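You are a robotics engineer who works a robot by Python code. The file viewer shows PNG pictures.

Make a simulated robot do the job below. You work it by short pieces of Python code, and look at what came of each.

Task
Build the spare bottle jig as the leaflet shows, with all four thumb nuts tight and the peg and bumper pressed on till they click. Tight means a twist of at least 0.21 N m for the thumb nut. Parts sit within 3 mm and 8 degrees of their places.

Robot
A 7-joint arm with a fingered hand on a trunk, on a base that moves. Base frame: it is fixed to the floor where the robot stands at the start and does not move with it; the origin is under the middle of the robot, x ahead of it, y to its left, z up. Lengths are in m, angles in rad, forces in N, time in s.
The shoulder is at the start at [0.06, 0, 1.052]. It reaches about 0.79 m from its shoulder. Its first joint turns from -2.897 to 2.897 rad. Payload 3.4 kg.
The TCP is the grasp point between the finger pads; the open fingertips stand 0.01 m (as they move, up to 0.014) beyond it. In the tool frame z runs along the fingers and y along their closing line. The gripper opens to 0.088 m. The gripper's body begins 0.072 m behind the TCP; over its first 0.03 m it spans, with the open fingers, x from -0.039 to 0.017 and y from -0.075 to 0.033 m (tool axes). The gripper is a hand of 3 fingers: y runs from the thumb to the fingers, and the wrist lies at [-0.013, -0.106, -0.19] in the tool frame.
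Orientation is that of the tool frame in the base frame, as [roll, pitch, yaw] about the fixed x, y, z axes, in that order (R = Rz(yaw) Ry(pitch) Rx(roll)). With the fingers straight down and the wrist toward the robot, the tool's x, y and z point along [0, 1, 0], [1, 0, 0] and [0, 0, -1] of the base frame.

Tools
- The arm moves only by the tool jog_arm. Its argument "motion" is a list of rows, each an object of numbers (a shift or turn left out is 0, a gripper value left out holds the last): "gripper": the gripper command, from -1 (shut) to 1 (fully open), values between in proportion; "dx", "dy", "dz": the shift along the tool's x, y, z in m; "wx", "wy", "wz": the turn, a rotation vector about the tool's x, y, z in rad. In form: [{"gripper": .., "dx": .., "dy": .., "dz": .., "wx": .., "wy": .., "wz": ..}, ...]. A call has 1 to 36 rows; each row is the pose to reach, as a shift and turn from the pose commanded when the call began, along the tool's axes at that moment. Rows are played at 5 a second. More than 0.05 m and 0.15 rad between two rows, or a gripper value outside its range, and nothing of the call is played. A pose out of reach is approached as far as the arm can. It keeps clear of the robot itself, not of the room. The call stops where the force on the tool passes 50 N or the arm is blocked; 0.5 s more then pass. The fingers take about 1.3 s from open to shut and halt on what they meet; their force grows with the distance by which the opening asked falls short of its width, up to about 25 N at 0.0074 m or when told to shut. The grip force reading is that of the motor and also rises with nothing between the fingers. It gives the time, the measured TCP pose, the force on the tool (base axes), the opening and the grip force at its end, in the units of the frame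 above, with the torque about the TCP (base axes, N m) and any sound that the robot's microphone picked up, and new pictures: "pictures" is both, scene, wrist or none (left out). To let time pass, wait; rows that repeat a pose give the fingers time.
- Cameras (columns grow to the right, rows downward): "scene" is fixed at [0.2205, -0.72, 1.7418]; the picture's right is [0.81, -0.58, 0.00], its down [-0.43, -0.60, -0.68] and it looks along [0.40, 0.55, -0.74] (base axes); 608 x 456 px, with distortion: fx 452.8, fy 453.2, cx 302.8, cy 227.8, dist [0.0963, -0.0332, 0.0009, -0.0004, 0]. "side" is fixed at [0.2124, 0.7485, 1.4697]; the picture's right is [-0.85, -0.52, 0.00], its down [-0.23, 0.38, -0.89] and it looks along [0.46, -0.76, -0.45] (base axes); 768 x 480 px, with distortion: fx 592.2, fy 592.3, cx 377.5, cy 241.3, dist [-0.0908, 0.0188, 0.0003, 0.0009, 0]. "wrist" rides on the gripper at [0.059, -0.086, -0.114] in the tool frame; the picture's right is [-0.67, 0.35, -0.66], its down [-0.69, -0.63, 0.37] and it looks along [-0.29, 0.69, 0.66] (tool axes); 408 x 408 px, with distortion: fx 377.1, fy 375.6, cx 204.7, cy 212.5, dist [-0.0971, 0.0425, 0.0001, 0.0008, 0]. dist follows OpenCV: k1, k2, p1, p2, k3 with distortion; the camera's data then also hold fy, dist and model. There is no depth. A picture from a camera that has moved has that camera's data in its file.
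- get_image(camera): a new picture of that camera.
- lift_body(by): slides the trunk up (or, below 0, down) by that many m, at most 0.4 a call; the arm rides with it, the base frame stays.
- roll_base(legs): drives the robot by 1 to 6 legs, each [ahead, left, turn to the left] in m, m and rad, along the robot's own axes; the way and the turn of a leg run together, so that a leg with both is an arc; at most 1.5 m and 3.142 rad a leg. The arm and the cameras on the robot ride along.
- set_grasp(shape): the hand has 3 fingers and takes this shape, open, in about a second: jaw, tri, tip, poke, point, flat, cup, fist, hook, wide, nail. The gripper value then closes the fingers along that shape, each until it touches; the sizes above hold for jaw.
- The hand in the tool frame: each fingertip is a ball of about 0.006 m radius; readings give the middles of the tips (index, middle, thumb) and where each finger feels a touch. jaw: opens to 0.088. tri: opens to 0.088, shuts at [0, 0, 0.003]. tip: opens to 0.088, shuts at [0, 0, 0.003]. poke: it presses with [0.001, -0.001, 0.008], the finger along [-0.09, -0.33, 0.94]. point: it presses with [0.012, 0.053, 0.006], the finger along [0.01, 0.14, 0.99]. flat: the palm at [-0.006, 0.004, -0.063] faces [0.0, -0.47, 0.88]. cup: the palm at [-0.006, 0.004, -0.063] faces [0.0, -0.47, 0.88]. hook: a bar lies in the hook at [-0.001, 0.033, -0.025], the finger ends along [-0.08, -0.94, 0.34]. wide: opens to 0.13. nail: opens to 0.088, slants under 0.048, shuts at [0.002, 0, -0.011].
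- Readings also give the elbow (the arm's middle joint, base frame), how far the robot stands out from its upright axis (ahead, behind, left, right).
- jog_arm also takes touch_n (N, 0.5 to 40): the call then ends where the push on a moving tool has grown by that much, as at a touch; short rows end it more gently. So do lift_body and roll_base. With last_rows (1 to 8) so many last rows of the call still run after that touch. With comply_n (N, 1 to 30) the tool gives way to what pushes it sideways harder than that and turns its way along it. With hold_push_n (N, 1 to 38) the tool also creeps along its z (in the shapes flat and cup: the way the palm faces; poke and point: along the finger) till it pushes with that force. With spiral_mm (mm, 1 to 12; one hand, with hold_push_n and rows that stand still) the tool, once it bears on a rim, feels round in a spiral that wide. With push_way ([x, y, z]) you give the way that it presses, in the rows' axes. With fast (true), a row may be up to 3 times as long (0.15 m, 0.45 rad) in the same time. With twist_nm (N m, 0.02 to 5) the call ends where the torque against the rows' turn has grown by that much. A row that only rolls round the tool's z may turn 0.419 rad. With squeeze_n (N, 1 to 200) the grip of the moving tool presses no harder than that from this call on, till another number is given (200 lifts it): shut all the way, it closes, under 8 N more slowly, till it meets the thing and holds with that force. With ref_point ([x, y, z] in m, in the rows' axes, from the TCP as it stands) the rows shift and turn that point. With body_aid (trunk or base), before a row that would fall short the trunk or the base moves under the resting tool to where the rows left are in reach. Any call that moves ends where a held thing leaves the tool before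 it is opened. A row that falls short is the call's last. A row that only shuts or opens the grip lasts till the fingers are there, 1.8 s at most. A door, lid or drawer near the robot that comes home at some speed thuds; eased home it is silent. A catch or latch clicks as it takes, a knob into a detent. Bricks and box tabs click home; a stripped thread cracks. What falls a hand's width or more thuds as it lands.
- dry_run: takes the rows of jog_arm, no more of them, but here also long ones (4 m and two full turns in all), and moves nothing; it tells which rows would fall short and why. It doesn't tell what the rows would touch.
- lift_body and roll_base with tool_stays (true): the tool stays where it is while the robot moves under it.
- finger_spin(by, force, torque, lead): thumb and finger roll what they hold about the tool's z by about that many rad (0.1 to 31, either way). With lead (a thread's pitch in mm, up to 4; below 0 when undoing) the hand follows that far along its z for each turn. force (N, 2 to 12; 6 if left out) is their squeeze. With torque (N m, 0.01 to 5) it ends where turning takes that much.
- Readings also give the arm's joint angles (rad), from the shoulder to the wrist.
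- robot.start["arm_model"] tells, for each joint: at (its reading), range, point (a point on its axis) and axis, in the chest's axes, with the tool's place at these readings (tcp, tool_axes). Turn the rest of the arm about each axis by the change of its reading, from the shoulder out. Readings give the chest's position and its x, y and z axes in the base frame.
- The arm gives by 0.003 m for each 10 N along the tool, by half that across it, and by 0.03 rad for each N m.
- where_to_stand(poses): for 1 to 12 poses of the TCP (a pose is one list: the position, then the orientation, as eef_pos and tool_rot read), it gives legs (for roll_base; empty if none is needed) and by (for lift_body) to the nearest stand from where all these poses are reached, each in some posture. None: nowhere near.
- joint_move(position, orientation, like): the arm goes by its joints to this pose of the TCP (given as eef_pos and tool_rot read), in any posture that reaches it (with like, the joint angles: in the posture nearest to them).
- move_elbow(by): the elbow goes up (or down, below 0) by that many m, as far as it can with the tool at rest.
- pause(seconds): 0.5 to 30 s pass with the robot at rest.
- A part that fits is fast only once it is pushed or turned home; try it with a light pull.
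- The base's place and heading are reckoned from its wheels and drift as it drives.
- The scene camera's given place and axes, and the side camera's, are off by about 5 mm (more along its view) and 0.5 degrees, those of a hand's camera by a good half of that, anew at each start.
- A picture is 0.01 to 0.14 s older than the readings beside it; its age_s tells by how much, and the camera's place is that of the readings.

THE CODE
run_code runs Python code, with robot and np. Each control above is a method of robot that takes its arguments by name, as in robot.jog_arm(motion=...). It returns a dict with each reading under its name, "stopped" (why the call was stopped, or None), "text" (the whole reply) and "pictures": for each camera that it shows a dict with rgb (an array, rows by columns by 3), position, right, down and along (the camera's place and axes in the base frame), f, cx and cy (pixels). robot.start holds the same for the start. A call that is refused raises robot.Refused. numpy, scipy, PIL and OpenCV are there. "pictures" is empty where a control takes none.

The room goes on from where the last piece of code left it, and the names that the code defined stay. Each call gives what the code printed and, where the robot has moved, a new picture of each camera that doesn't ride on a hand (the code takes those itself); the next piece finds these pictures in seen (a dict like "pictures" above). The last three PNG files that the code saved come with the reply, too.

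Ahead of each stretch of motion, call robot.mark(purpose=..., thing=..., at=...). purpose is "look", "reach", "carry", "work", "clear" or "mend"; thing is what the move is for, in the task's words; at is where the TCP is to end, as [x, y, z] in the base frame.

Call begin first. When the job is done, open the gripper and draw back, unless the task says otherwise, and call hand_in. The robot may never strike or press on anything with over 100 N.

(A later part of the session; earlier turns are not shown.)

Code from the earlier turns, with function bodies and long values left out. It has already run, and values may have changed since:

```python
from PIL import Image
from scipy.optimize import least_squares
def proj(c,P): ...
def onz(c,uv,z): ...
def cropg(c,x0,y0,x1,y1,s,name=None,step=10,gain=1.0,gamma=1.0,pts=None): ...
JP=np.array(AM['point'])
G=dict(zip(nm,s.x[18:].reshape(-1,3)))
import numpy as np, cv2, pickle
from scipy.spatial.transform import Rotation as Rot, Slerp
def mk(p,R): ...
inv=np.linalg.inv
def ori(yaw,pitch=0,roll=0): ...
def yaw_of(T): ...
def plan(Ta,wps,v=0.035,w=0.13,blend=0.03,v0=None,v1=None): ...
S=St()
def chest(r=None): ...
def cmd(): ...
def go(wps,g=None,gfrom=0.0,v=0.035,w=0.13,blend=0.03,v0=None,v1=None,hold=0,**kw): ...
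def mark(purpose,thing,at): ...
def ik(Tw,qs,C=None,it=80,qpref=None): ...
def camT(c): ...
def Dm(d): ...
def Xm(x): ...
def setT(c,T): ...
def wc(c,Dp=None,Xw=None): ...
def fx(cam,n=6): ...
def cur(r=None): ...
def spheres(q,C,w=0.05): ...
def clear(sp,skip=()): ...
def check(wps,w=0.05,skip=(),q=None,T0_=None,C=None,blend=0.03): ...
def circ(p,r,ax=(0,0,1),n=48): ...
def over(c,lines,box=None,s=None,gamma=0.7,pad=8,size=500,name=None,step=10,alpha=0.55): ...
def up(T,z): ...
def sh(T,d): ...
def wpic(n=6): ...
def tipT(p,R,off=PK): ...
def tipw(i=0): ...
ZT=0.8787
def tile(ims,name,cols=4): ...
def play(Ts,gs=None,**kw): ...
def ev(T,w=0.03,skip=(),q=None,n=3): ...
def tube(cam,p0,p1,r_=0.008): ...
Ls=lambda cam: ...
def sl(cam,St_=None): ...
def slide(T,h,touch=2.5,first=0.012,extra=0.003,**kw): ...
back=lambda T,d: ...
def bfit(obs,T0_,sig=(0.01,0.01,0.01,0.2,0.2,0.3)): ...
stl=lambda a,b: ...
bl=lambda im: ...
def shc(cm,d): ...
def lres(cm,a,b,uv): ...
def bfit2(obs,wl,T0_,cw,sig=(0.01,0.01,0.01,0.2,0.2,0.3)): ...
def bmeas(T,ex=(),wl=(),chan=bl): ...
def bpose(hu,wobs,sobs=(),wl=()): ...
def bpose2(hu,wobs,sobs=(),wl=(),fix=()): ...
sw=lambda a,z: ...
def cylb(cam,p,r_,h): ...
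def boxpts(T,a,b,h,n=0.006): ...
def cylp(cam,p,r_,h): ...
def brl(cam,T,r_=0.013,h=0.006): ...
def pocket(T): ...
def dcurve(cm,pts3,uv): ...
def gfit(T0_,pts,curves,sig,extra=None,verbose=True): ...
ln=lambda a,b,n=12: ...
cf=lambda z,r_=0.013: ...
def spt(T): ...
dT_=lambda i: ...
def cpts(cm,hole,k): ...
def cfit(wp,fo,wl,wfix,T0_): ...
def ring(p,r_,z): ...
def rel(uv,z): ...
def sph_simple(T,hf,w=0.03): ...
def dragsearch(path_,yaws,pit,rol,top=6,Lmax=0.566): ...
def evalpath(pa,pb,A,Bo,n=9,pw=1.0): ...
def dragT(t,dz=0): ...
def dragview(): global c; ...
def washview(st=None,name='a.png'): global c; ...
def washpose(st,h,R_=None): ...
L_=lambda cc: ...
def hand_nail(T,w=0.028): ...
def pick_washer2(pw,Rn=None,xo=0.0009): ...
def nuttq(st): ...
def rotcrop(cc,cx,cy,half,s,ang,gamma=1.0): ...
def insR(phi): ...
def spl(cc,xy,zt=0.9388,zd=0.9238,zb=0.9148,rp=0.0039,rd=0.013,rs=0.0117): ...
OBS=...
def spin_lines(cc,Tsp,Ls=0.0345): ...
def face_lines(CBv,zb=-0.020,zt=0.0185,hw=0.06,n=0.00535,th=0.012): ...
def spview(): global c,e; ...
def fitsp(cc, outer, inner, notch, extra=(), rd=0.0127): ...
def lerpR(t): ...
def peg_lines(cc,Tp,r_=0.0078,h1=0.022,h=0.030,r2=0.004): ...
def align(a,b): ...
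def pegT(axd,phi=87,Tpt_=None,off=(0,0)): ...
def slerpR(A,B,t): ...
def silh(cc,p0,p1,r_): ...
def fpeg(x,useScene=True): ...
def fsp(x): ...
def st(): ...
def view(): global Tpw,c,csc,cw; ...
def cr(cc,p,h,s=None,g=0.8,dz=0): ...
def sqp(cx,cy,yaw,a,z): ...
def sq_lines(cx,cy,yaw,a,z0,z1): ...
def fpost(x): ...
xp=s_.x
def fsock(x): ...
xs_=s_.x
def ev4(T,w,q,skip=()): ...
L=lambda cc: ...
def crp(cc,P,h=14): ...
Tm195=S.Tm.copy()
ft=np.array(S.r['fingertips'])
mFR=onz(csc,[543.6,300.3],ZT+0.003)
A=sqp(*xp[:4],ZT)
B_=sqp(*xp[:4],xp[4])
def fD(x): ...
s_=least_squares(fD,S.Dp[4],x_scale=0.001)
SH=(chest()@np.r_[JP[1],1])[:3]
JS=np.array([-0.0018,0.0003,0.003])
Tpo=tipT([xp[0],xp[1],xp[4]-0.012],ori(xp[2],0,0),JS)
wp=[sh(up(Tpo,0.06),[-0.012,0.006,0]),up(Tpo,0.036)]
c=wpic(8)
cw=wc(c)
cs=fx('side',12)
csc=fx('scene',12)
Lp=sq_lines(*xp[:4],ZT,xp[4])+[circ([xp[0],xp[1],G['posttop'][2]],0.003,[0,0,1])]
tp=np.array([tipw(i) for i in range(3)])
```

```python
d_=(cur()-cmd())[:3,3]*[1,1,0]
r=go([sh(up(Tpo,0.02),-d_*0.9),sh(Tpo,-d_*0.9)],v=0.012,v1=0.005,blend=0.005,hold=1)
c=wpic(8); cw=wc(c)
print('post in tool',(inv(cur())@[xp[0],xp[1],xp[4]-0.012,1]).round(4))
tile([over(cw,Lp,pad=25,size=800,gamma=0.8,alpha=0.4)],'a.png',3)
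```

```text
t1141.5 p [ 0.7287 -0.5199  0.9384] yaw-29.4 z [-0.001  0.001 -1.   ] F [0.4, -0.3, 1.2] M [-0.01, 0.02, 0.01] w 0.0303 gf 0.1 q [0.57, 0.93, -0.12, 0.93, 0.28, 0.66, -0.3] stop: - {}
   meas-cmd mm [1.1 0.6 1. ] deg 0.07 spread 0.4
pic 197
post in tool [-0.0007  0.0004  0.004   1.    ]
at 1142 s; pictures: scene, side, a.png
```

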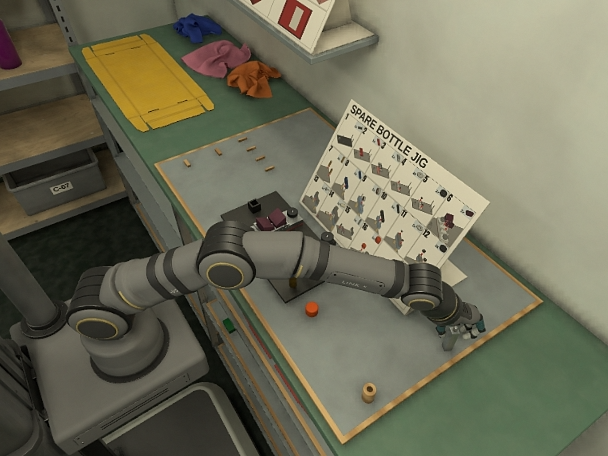

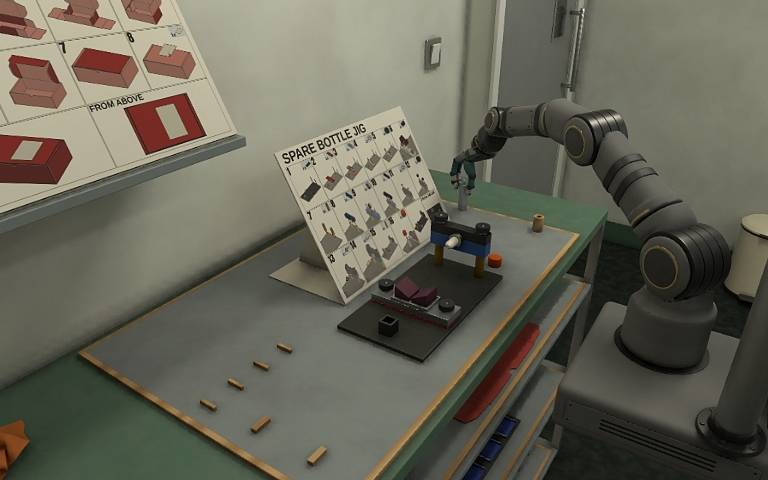

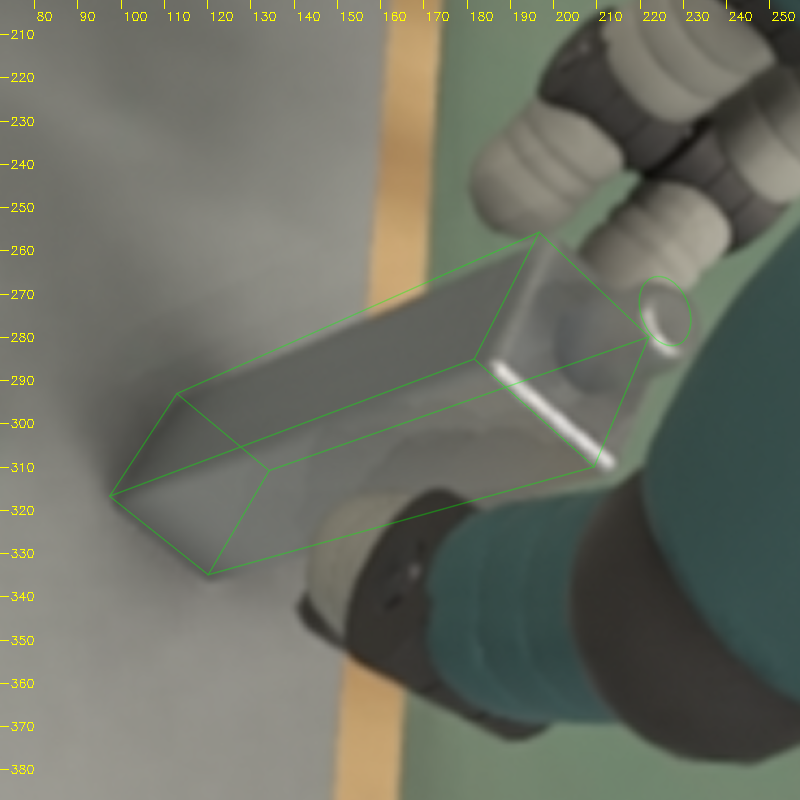

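```python
r=play([cmd()],[-1],squeeze_n=8)
print(r['fingertips'])
c=wpic(8); cw=wc(c)
tile([over(cw,Lp,pad=25,size=800,gamma=0.8,alpha=0.4)],'a.png',3)
```

```text
t1143.1 p [ 0.7286 -0.5199  0.9382] yaw-29.4 z [-0.001  0.001 -1.   ] F [-0.4, 0.6, 0.4] M [0.01, 0.01, 0.02] w 0.0134 gf 7.8 q [0.57, 0.93, -0.12, 0.93, 0.28, 0.66, -0.3] stop: - {'mean force': [-0.03, 0.11, 0.06], 'touch': [[0.0062, 0.0095, 0.0046], [-0.0091, 0.0086, 0.004], [-0.0003, -0.0072, 0.0023]]}
   meas-cmd mm [1.  0.5 0.8] deg 0.08 spread 0.9
[[0.0044, 0.0132, 0.0027], [-0.0084, 0.0123, 0.0033], [0.0005, -0.0119, 0.0019]]
pic 198
at 1143 s; pictures: scene, side, a.png
```

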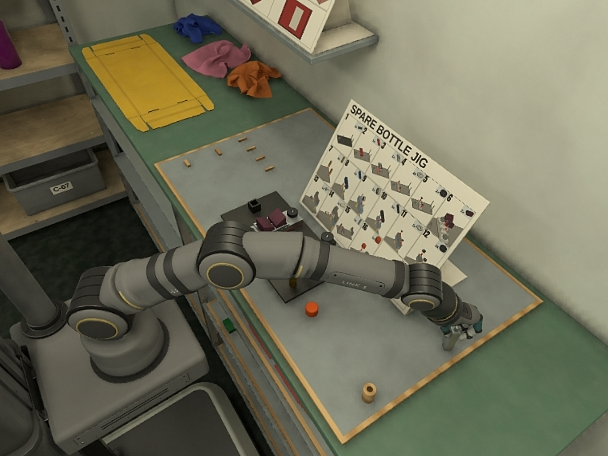

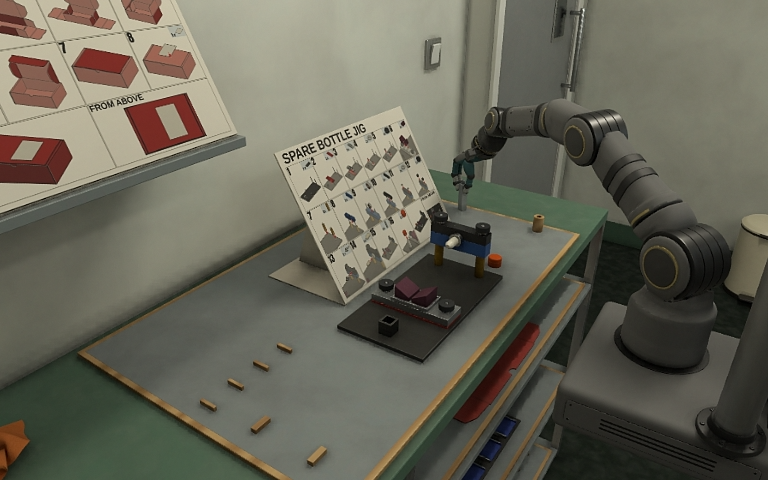

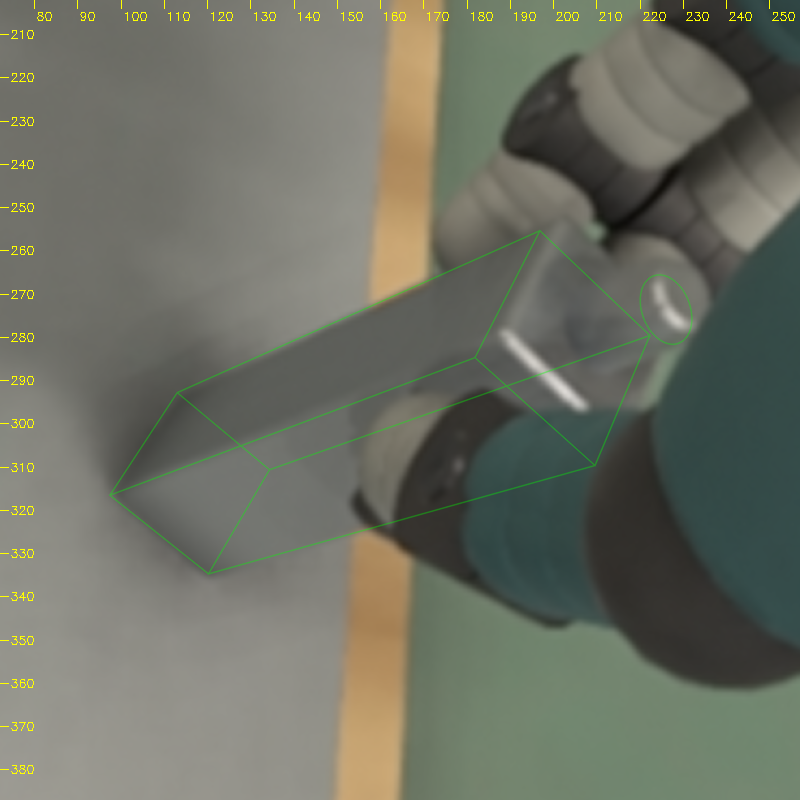

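```python
Tpost=mk([xp[0],xp[1],ZT],ori(xp[2],0,0)); Tq=inv(cur())@Tpost; Tq[:3,3]=[-0.0016,0.001,Tq[2,3]]; Tq[:3,:3]=np.eye(3); print(Tq[:3,3])
SKc=np.array([xs_[0],xs_[1],xs_[4]]); Ysk=-2.9
def postT(h,off=(0,0),yaw=None):
    return mk(SKc+[off[0],off[1],h],ori(Ysk if yaw is None else yaw,0,0))@inv(Tq)
Te=postT(0.010)
wp=[up(cmd(),0.025),mk([0.665,-0.46,1.03],ori(-25,0,0)),mk([0.615,-0.27,1.095],ori(-16,0,0)),mk([0.613,-0.13,1.085],ori(-9,0,0)),up(sh(Te,[0,-0.006,0]),0.035),Te]
Ts=plan(cmd(),wp,0.036,0.13,0.04,0.008,0.008); q_=np.array(S.r['joint angles'])
for i,T in enumerate(Ts):
    q_,e=ik(T,q_,chest(),30); sp=spheres(q_,chest(),0.016)+[((T@[0,0,0.052,1])[:3],0.012,'POST')]
    print(i,T[:3,3].round(3),'%.4f'%e,q_.round(2),[(round(float(a),3),b,c_) for a,b,c_ in clear(sp,('post',))[:2]])
```

```text
[-0.0016  0.001   0.0595]
0 [ 0.728 -0.52   0.945] 0.0000 [ 0.57  0.92 -0.12  0.92  0.28  0.67 -0.3 ] [(0.002, 'table', 'POST'), (0.081, 'foot', 'POST')]
1 [ 0.726 -0.519  0.958] 0.0000 [ 0.57  0.89 -0.12  0.93  0.28  0.7  -0.29] [(0.016, 'table', 'POST'), (0.082, 'foot', 'POST')]
2 [ 0.716 -0.51   0.973] 0.0000 [ 0.56  0.81 -0.12  1.02  0.28  0.69 -0.31] [(0.031, 'table', 'POST'), (0.079, 'foot', 'POST')]
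3 [ 0.702 -0.496  0.99 ] 0.0000 [ 0.56  0.7  -0.11  1.15  0.28  0.67 -0.34] [(0.047, 'table', 'POST'), (0.073, 'leaf', 'POST')]
4 [ 0.684 -0.478  1.01 ] 0.0000 [ 0.56  0.57 -0.1   1.29  0.28  0.66 -0.37] [(0.067, 'table', 'POST'), (0.073, 'leaf', 'POST')]
5 [ 0.667 -0.454  1.029] 0.0000 [ 0.54  0.44 -0.09  1.42  0.28  0.66 -0.38] [(0.079, 'leaf', 'POST'), (0.086, 'table', 'POST')]
6 [ 0.656 -0.424  1.042] 0.0000 [ 0.51  0.33 -0.09  1.53  0.26  0.66 -0.36] [(0.088, 'leaf', 'POST'), (0.1, 'table', 'POST')]
7 [ 0.647 -0.392  1.053] 0.0000 [ 0.46  0.23 -0.08  1.63  0.22  0.65 -0.32] [(0.102, 'leaf', 'POST'), (0.11, 'table', 'POST')]
8 [ 0.639 -0.36   1.064] 0.0000 [ 0.41  0.14 -0.07  1.72  0.18  0.66 -0.27] [(0.116, 'leaf', 'POST'), (0.117, 'nutL2', 'POST')]
9 [ 0.63  -0.329  1.075] 0.0000 [ 0.37  0.05 -0.05  1.78  0.13  0.67 -0.21] [(0.089, 'nutL2', 'POST'), (0.093, 'housing', 'POST')]
10 [ 0.622 -0.297  1.086] 0.0000 [ 0.33 -0.03 -0.02  1.84  0.08  0.69 -0.14] [(0.065, 'nutL2', 'POST'), (0.071, 'housing', 'POST')]
11 [ 0.617 -0.263  1.092] 0.0000 [ 0.29 -0.1   0.02  1.89  0.04  0.7  -0.06] [(0.046, 'nutL2', 'POST'), (0.052, 'l2', 'POST')]
12 [ 0.614 -0.229  1.092] 0.0000 [ 0.26 -0.14  0.08  1.93 -0.    0.7   0.03] [(0.035, 'nutL2', 'POST'), (0.038, 'l2', 'POST')]
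13 [ 0.614 -0.194  1.09 ] 0.0000 [ 0.23 -0.16  0.14  1.96 -0.05  0.7   0.11] [(0.037, 'nutL2', 'POST'), (0.04, 'l2', 'POST')]
14 [ 0.613 -0.159  1.087] 0.0000 [ 0.2  -0.17  0.21  1.98 -0.09  0.7   0.21] [(0.053, 'pegon', 'POST'), (0.055, 'nutL2', 'POST')]
15 [ 0.613 -0.125  1.081] 0.0000 [ 0.18 -0.17  0.28  1.99 -0.14  0.69  0.31] [(0.061, 'pegon', 'POST'), (0.071, 'spin', 'POST')]
16 [ 0.614 -0.092  1.07 ] 0.0000 [ 0.16 -0.15  0.36  2.   -0.21  0.67  0.43] [(0.074, 'cradle', 'POST'), (0.077, 'pegon', 'POST')]
17 [ 0.614 -0.06   1.057] 0.0000 [ 0.14 -0.11  0.44  2.01 -0.3   0.65  0.57] [(0.058, 'cradle', 'POST'), (0.084, 's2', 'POST')]
18 [ 0.614 -0.028  1.044] 0.0000 [ 0.12 -0.06  0.51  2.   -0.41  0.64  0.72] [(0.045, 'cradle', 'POST'), (0.076, 's2', 'POST')]
19 [0.615 0.002 1.032] 0.0000 [ 0.08  0.01  0.58  1.97 -0.53  0.65  0.87] [(0.042, 'cradle', 'POST'), (0.057, 'sock', 'POST')]
20 [0.615 0.025 1.019] 0.0000 [ 0.05  0.07  0.61  1.96 -0.64  0.66  0.99] [(0.041, 'sock', 'POST'), (0.05, 'cradle', 'POST')]
21 [0.615 0.038 1.004] 0.0000 [ 0.01  0.12  0.62  1.96 -0.73  0.65  1.09] [(0.029, 'sock', 'POST'), (0.056, 'cradle', 'POST')]
22 [0.615 0.04  0.991] 0.0000 [-0.01  0.15  0.61  1.97 -0.79  0.63  1.16] [(0.018, 'sock', 'POST'), (0.048, 'table', 'POST')]
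23 [0.615 0.041 0.983] 0.0000 [-0.02  0.17  0.6   1.98 -0.83  0.62  1.2 ] [(0.011, 'sock', 'POST'), (0.04, 'table', 'POST')]
at 1143 s; pictures: none, as the robot has not moved
```

```python
mark('carry','square post',Te)
r=play(Ts+[Ts[-1]])
print(r['fingertips'])
c=wpic(8); cw=wc(c); cs=fx('side',12); csc=fx('scene',12)
def post_lines(T,a=0.0152,h=0.0677):
    g=lambda P:P@T[:3,:3].T+T[:3,3]; return [g(l*[1,1,-1]) for l in sq_lines(0,0,0,a,0,h)]
Lk=sq_lines(*xs_[:4],0.8893,xs_[4])+sq_lines(*xs_[:3],0.0156,xs_[4],xs_[4])[:1]
L=post_lines(cur()@Tq)+Lk
tile([over(cw,L,pad=15,size=750,gamma=0.6,alpha=0.4),over(cs,L,pad=6,size=750,gamma=0.6,alpha=0.4),over(csc,L,pad=6,size=750,gamma=0.6,alpha=0.4)],'a.png',2)
Image.fromarray(cv2.resize(c['rgb'].astype(np.uint8),None,fx=2,fy=2,interpolation=cv2.INTER_CUBIC)).save('b.png')
```

```text
t1149.0 p [0.6159 0.0423 0.9839] yaw-2.9 z [-0.001 -0.003 -1.   ] F [0.2, 0.0, -1.1] M [0.03, 0.0, -0.01] w 0.0128 gf 7.8 q [-0.06, 0.17, 0.56, 1.98, -0.82, 0.62, 1.19] stop: - {'touch': [[0.0045, 0.0092, 0.0027], [-0.009, 0.0076, 0.0031], [0.0006, -0.0071, 0.0012]]}
   meas-cmd mm [0.5 0.9 0.8] deg 0.18 spread 0.6
[[0.0044, 0.0132, 0.0027], [-0.0091, 0.0126, 0.0026], [0.0005, -0.0119, 0.0019]]
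pic 199
at 1149 s; pictures: scene, side, a.png, b.png
```

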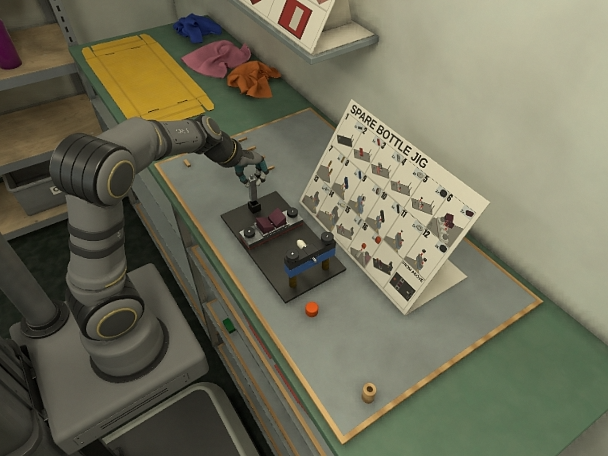

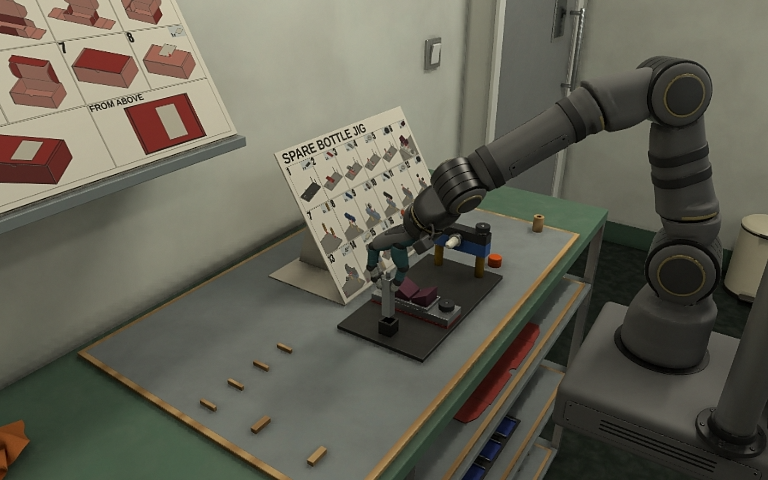

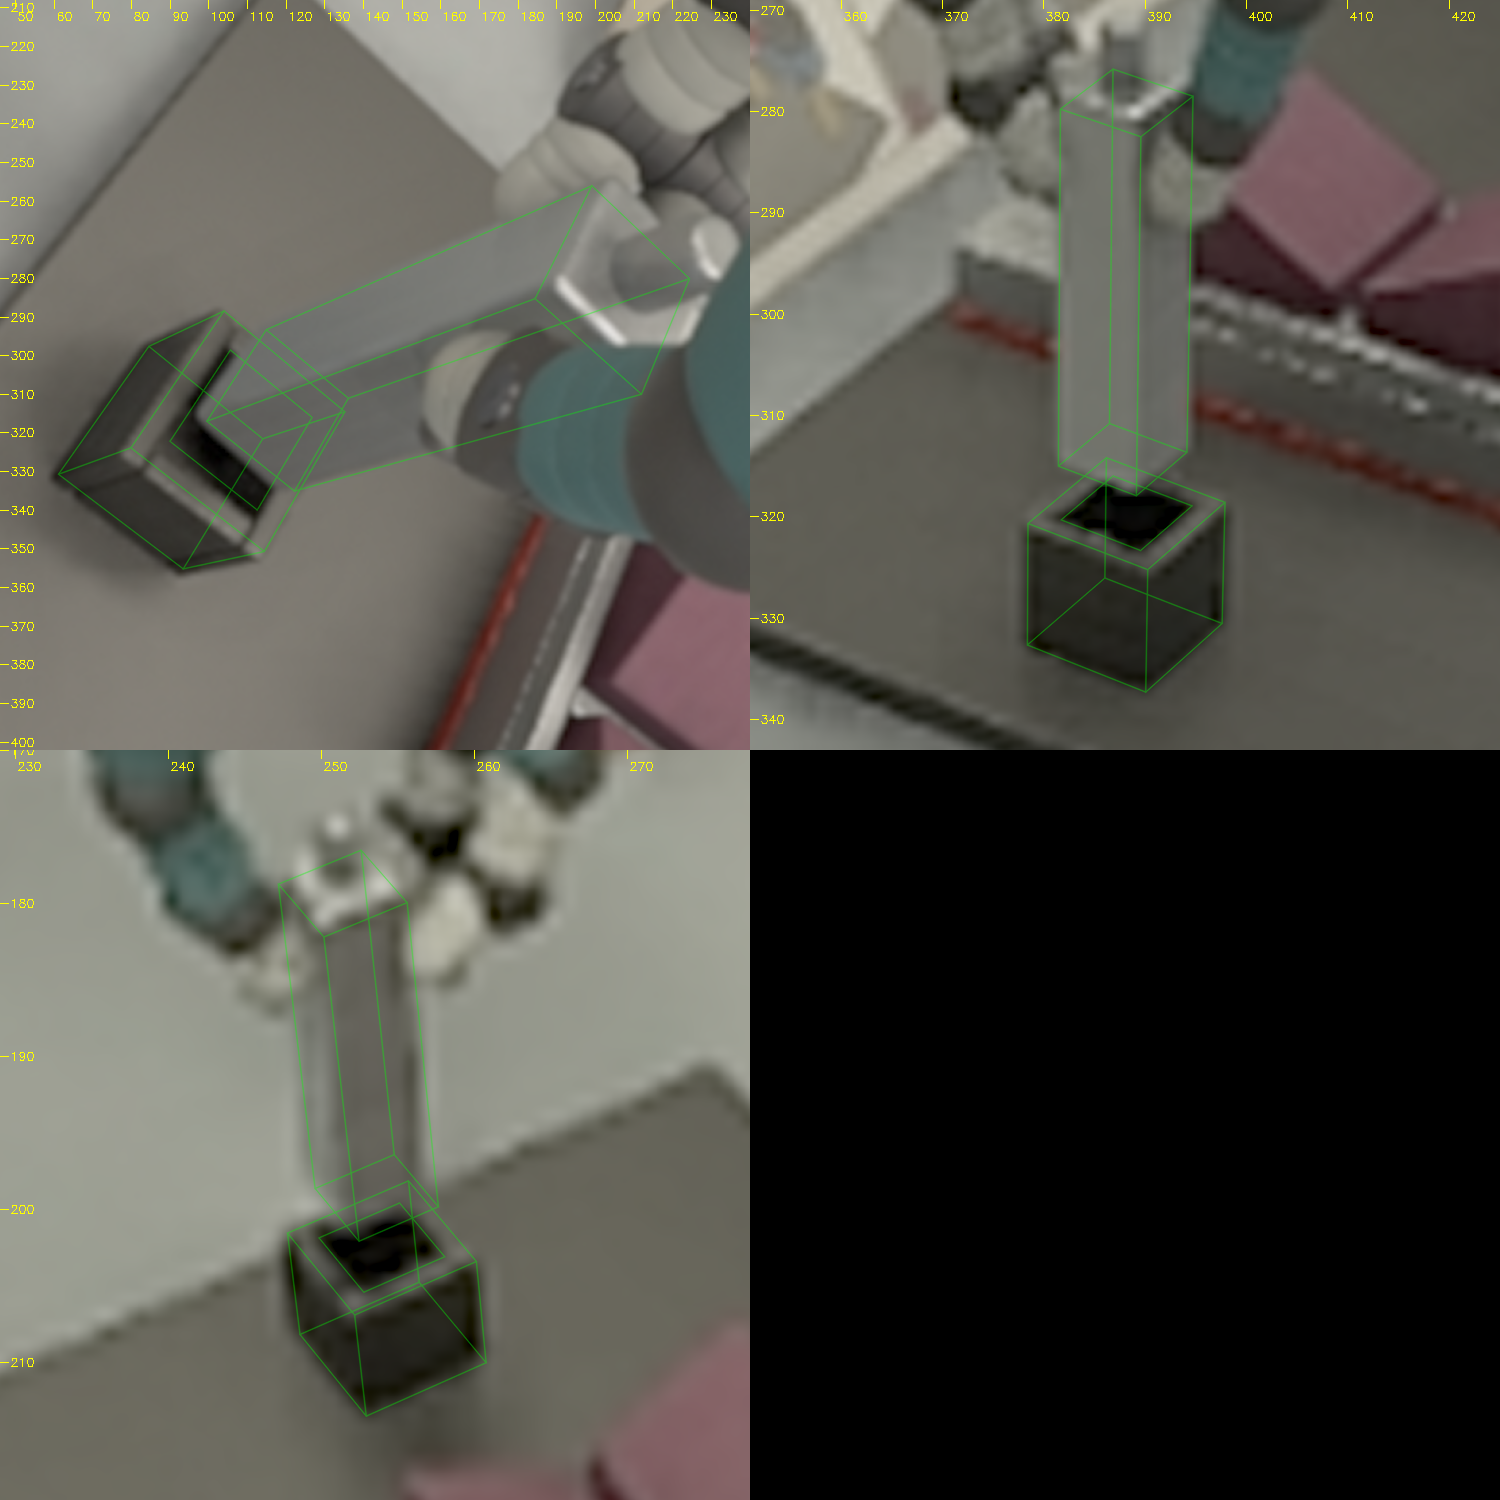

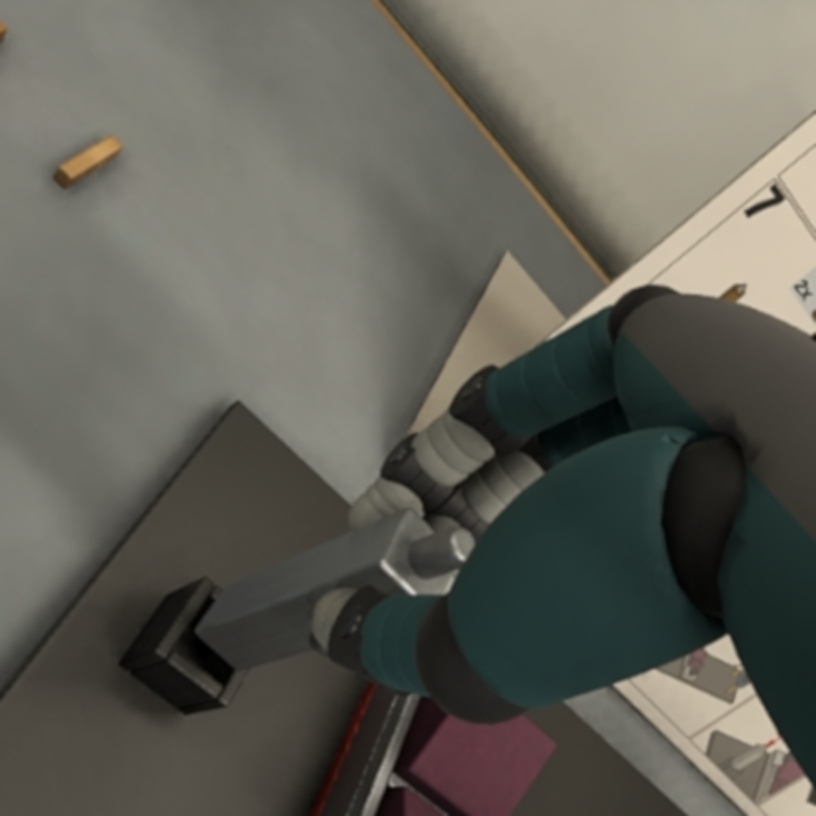

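```python
tile([cropg(cw,55,280,145,365,16,None,step=5,gamma=0.5)],'a.png',1)
tile([cropg(cw,175,245,245,310,12,None,step=5,gamma=0.7),cropg(cs,372,268,402,340,14,None,step=5,gamma=0.6),cropg(csc,240,170,268,216,20,None,step=5,gamma=0.6)],'b.png',3)
```

```text
at 1149 s; pictures: a.png, b.png
```

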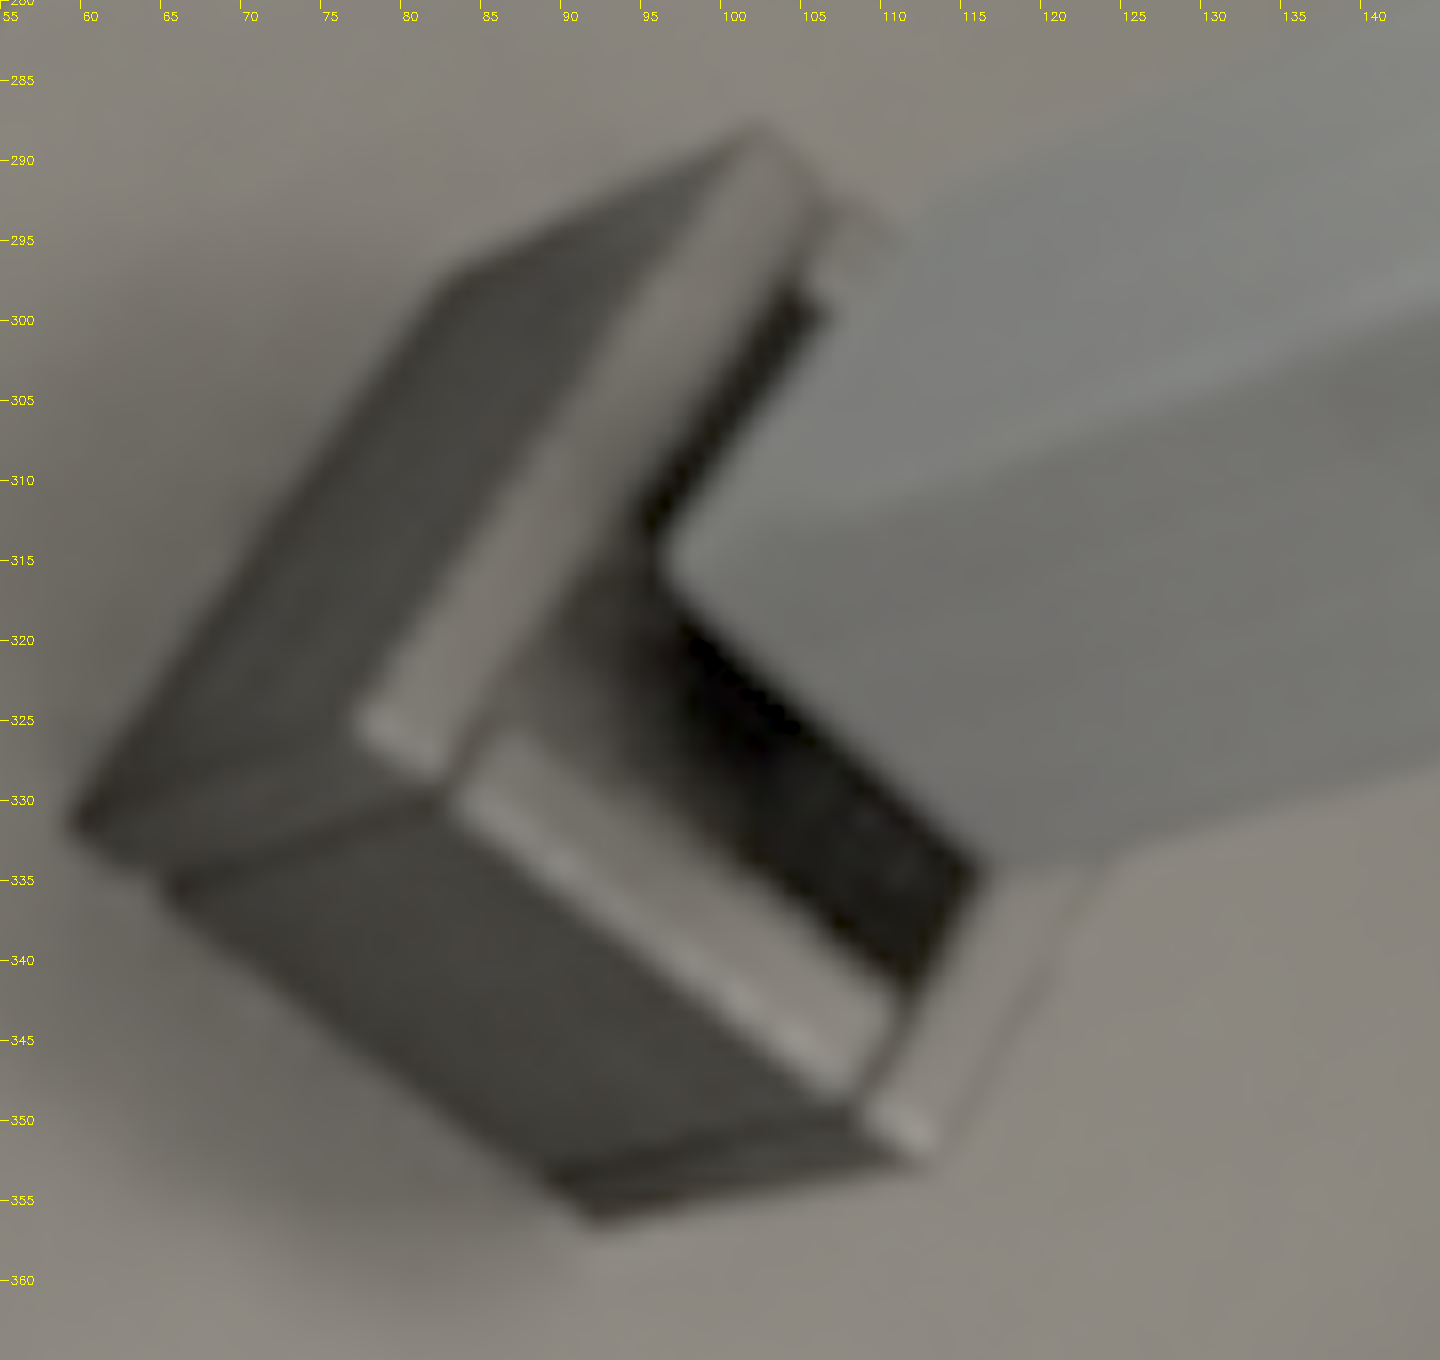

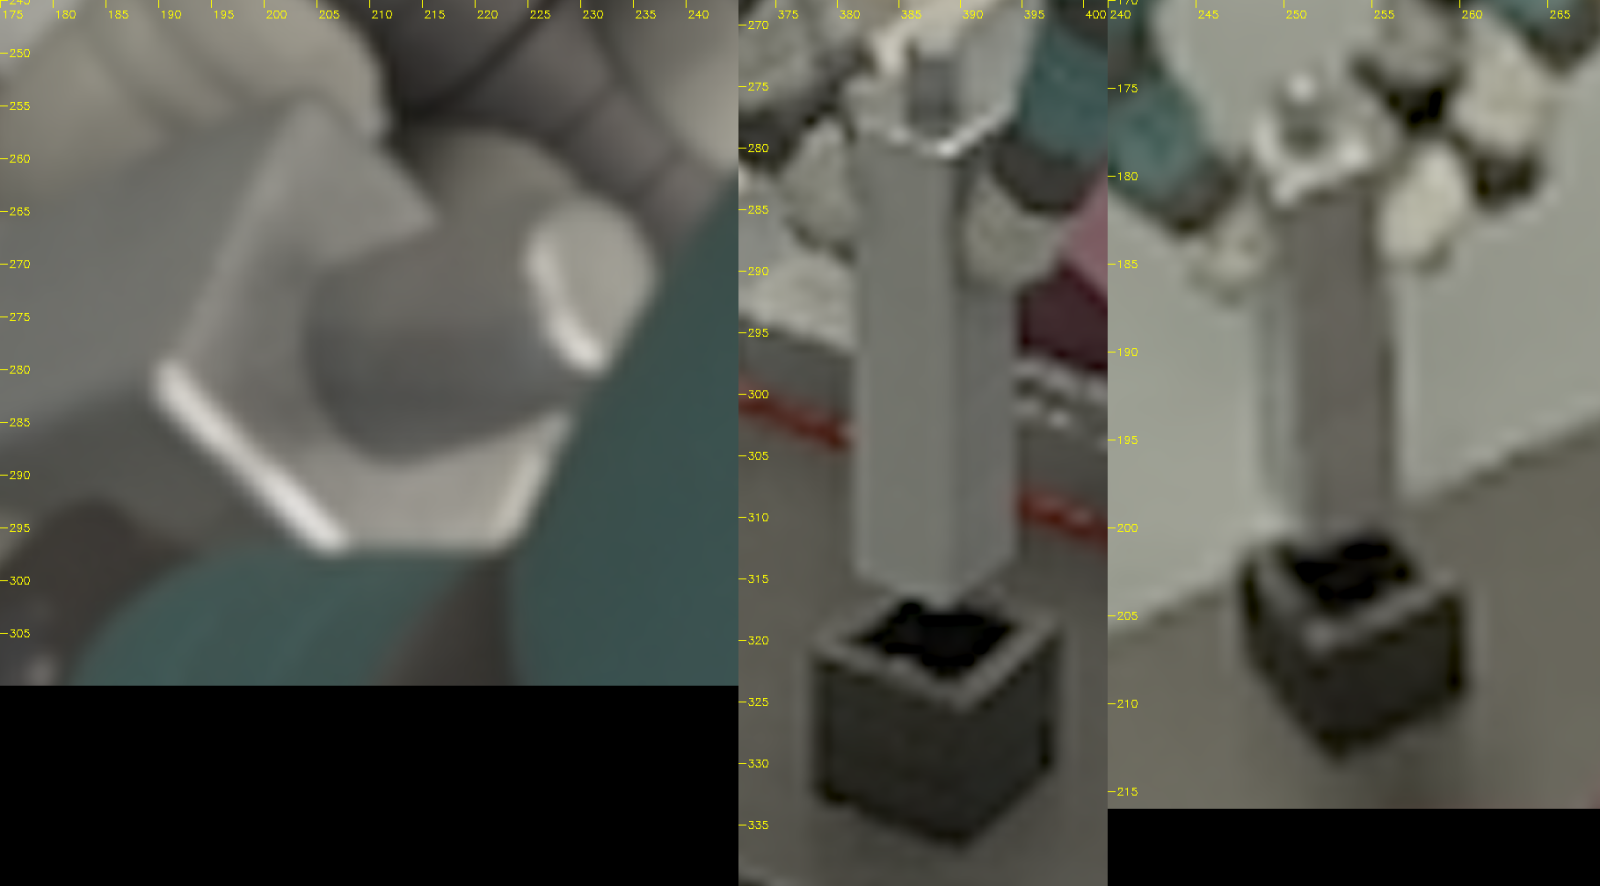

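```python
def seg(a,b): return np.array([a+(b-a)*t for t in np.linspace(-0.1,1.1,13)])
Tp0=cur()@Tq
def postc(x):
    T=mk(Tp0[:3,3]+x[:3],Rot.from_rotvec(x[3:6]).as_matrix()@Tp0[:3,:3]); a,h=x[6],x[7]
    # world-like corner order: 0(-,-) 1(+,-) 2(+,+) 3(-,+);  tool x=+y world, tool y=+x world
    f=lambda z:np.array([(T@[sy*a/2,sx*a/2,-z,1])[:3] for sx,sy in((-1,-1),(1,-1),(1,1),(-1,1))]); return T,f(0),f(h)
def fj(x):
    T,A,B=postc(x); sx,sy,syaw,so,si,sz=x[8:14]; cc=setT(cw,camT(cw)@Xm(x[14:20])); r_=[]
    SO=sqp(sx,sy,syaw,so,sz); SI=sqp(sx,sy,syaw,si,sz); SB=sqp(sx,sy,syaw,so,0.8893)
    def E(cm,a,b,pts,sg,off=0): r_.extend([dcurve(cm,seg(a,b),np.array(p)-off)/sg for p in pts])
    E(cc,SO[2],SO[3],[(80,320),(90,305),(99,292)],0.5); E(cc,SO[3],SO[0],[(85,332.5),(95,340),(105,347.7)],0.5); E(cc,SO[0],SO[1],[(114.5,352),(119,343),(124,334.5)],0.5)
    r_.extend(((proj(cc,SB[[3,2,0]])-[(58.5,331.8),(82.7,297.0),(92.5,357.4)])/0.6).ravel())
    E(cc,SI[2],SI[3],[(93,313.5),(98,305.5),(103.5,297.5)],0.5); E(cc,SI[3],SI[0],[(89,326),(97,331.5),(104,337),(110.5,342)],0.5); E(cc,SI[0],SI[1],[(112,342),(116.5,334.5)],0.5); E(cc,SI[1],SI[2],[(104.5,297.5),(107,299.7)],0.5)
    E(cc,A[2],A[3],[(97.3,313),(102,306.5),(106.5,300.3)],0.5); E(cc,A[3],A[0],[(98,318),(106,325),(114,331.7)],0.5)
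    E(cc,A[0],B[0],[(124,333.7),(135,330.7),(144,328.2)],0.6); E(cc,A[3],B[3],[(110,311),(125,305),(143,297.5),(183,283.5)],0.6); E(cc,A[2],B[2],[(115,291.8),(130,285.3),(178,263.8),(190,259.1)],0.6)
    E(cc,B[3],B[0],[(190,283),(204,296.5)],0.7); E(cc,B[2],B[3],[(191,278),(199.5,262)],0.7); E(cc,B[1],B[2],[(208,257.5),(215,264.5)],0.7); E(cc,B[0],B[1],[(224,295),(228,286)],0.7)
    o=x[20:22]; E(cs,A[2],B[2],[(381.3,312),(381.2,297)],0.25,o); E(cs,A[0],B[0],[(394.7,300),(394.6,310)],0.25,o); E(cs,A[3],B[3],[(389.2,300)],0.4,o)
    r_.extend(((proj(cs,A[[2,0,3]])+o-[(381.4,314.9),(394.5,313.2),(388.8,317.4)])/0.4).ravel()); r_.extend((proj(cs,B[3])[0]+o-[388.9,280.7])/0.5)
    r_.extend(((proj(cs,SO[[0,2,3]])+o-[(398.0,318.9),(378.2,320.3),(390.2,325.5)])/0.35).ravel()); r_.extend(((proj(cs,SB[[0,2,3]])+o-[(397.6,330.0),(378.3,332.2),(390.2,337.0)])/0.35).ravel())
    o2=x[22:24]; E(csc,A[3],B[3],[(248.2,189),(249.2,197)],0.3,o2); E(csc,A[0],B[0],[(250.6,186),(251.8,198)],0.3,o2); E(csc,A[1],B[1],[(255.9,187),(256.7,197)],0.3,o2)
    r_.extend(((proj(csc,SO[[0,1,3]])+o2-[(252.0,207.2),(260.0,202.8),(247.8,201.4)])/0.35).ravel()); r_.extend(((proj(csc,SB[[0,1]])+o2-[(253.0,213.3),(260.3,209.4)])/0.35).ravel())
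    r_.extend(x[14:17]/0.0015); r_.extend(x[17:20]/0.004); r_.extend(x[20:24]/0.3); r_.append((x[7]-0.0685)/0.001); r_.append((syaw+2.9)/0.5)
    return np.array(r_)
x0=np.r_[np.zeros(6),0.0152,0.068,xs_[0],xs_[1],-2.9,0.0235,0.016,xs_[4],np.zeros(10)]
sj=least_squares(fj,x0,x_scale=np.r_[[.001]*3,[.01]*3,.001,.001,.001,.001,1,.001,.001,.001,[.001]*3,[.003]*3,[.3]*4],loss='soft_l1'); x=sj.x
print(x.round(4)); print(fj(x).round(1)); sd=np.sqrt(np.diag(np.linalg.inv(sj.jac.T@sj.jac))); print(sd.round(4))
T,A,B=postc(x); print('post bottom - socket',(T[:3,3]-[x[8],x[9],x[13]]).round(4),'axis',T[:3,2].round(4),'yaw',yaw_of(T))
```

```text
[-0.0008  0.0015  0.0012  0.024   0.0186 -0.0472  0.0153  0.069   0.6163  0.0395 -2.7011  0.0244  0.0171  0.9131  0.      0.0004  0.0029 -0.0005
  0.0001  0.0009  0.0915 -0.2261 -0.0105 -0.3651]
[-0.1 -0.4 -0.1 -1.3 -1.  -1.  -1.   0.1 -0.2 -0.5  0.   0.5 -0.4 -0.   0.2  0.2 -0.3  0.1 -0.6  0.6  0.5  0.5  0.  -0.1 -0.7 -0.5 -0.3 -0.3 -0.2
 -0.3 -0.1  0.5  0.6  0.7  0.8 -0.9 -0.1  1.4  0.3 -1.  -0.8  0.8  0.1 -0.5  0.2  0.2 -0.1  0.9  0.4 -2.2 -2.2  0.2  0.7 -1.1 -1.2 -0.5 -0.2 -0.9
 -0.6  0.8  0.1  0.3  0.5 -0.1  1.  -1.4 -0.3  0.9  0.7 -0.4  1.3  0.3 -0.7  0.4  0.1  0.5  0.1 -1.  -0.7 -1.6  0.9  0.4  0.4 -0.8  1.2  1.3 -0.7
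 -0.2 -0.3  0.2  2.1  0.9  0.   0.3  1.9 -0.1  0.   0.2  0.3 -0.8 -0.  -1.2  0.5  0.4]
[0.0006 0.0008 0.0007 0.0075 0.0086 0.0132 0.0002 0.0008 0.0006 0.0007 0.374  0.0002 0.0002 0.0004 0.0008 0.0008 0.0018 0.0035 0.0035 0.0036 0.2957
 0.2787 0.2475 0.2497]
post bottom - socket [-0.0004  0.0025  0.0126] axis [-0.0188  0.0215 -0.9996] yaw -5.552288168287228
at 1149 s; pictures: none, as the robot has not moved
```

```python
Tq=inv(cur())@T; SKc=np.array([x[8],x[9],x[13]]); Ysk=x[10]; Xc=x[14:20].copy(); oS=x[20:22].copy(); oC=x[22:24].copy(); xj=x.copy()
Tn=postT(0.003)@inv(cur())@cmd()
print((Tn[:3,3]-cmd()[:3,3]).round(4))
r=go([Tn],v=0.004,w=0.03,blend=0.001,hold=1)
Lk=sq_lines(x[8],x[9],x[10],x[11],0.8893,x[13])+sq_lines(x[8],x[9],x[10],x[12],x[13],x[13])[:1]
def viewp():
    global c,cw,cs,csc
    c=wpic(8); cw=wc(c); cw=setT(cw,camT(cw)@Xm(Xc)); cs=fx('side',12); csc=fx('scene',12)
    Tp=cur()@Tq; print('post-socket',(Tp[:3,3]-SKc).round(4),Tp[:3,2].round(3),yaw_of(Tp))
    L=post_lines(Tp,0.0153,0.069)+Lk; u=proj(cw,SKc)[0]; b=[int(u[0]-45),int(u[1]-45),int(u[0]+45),int(u[1]+45)]
    tile([cropg(cw,*b,8,None,step=10,gamma=0.5),over(cw,L,box=b,s=8,gamma=0.5,alpha=0.4),over(cs,L,box=[368,300,408,340],s=18,gamma=0.6,alpha=0.4,step=5),over(csc,L,box=[239,186,269,216],s=24,gamma=0.6,alpha=0.4,step=5)],'a.png',2)
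viewp()
```

```text
[-0.0007 -0.0014 -0.0096]
t1150.5 p [0.6154 0.0404 0.9752] yaw0.1 z [ 0.024 -0.021 -0.999] F [-0.1, -0.2, -0.2] M [-0.01, -0.01, 0.0] w 0.0129 gf 7.7 q [-0.06, 0.17, 0.55, 2.02, -0.89, 0.56, 1.2] stop: - {'touch': [[0.0048, 0.0084, 0.0029], [-0.0092, 0.0078, 0.0028], [-0.0005, -0.0074, 0.0022]]}
   meas-cmd mm [0.7 0.3 1.7] deg 0.27 spread 0.5
pic 200
post-socket [ 0.0005 -0.0005  0.0039] [ 0.005  0.002 -1.   ] -2.593966173346789
at 1151 s; pictures: scene, side, a.png
```

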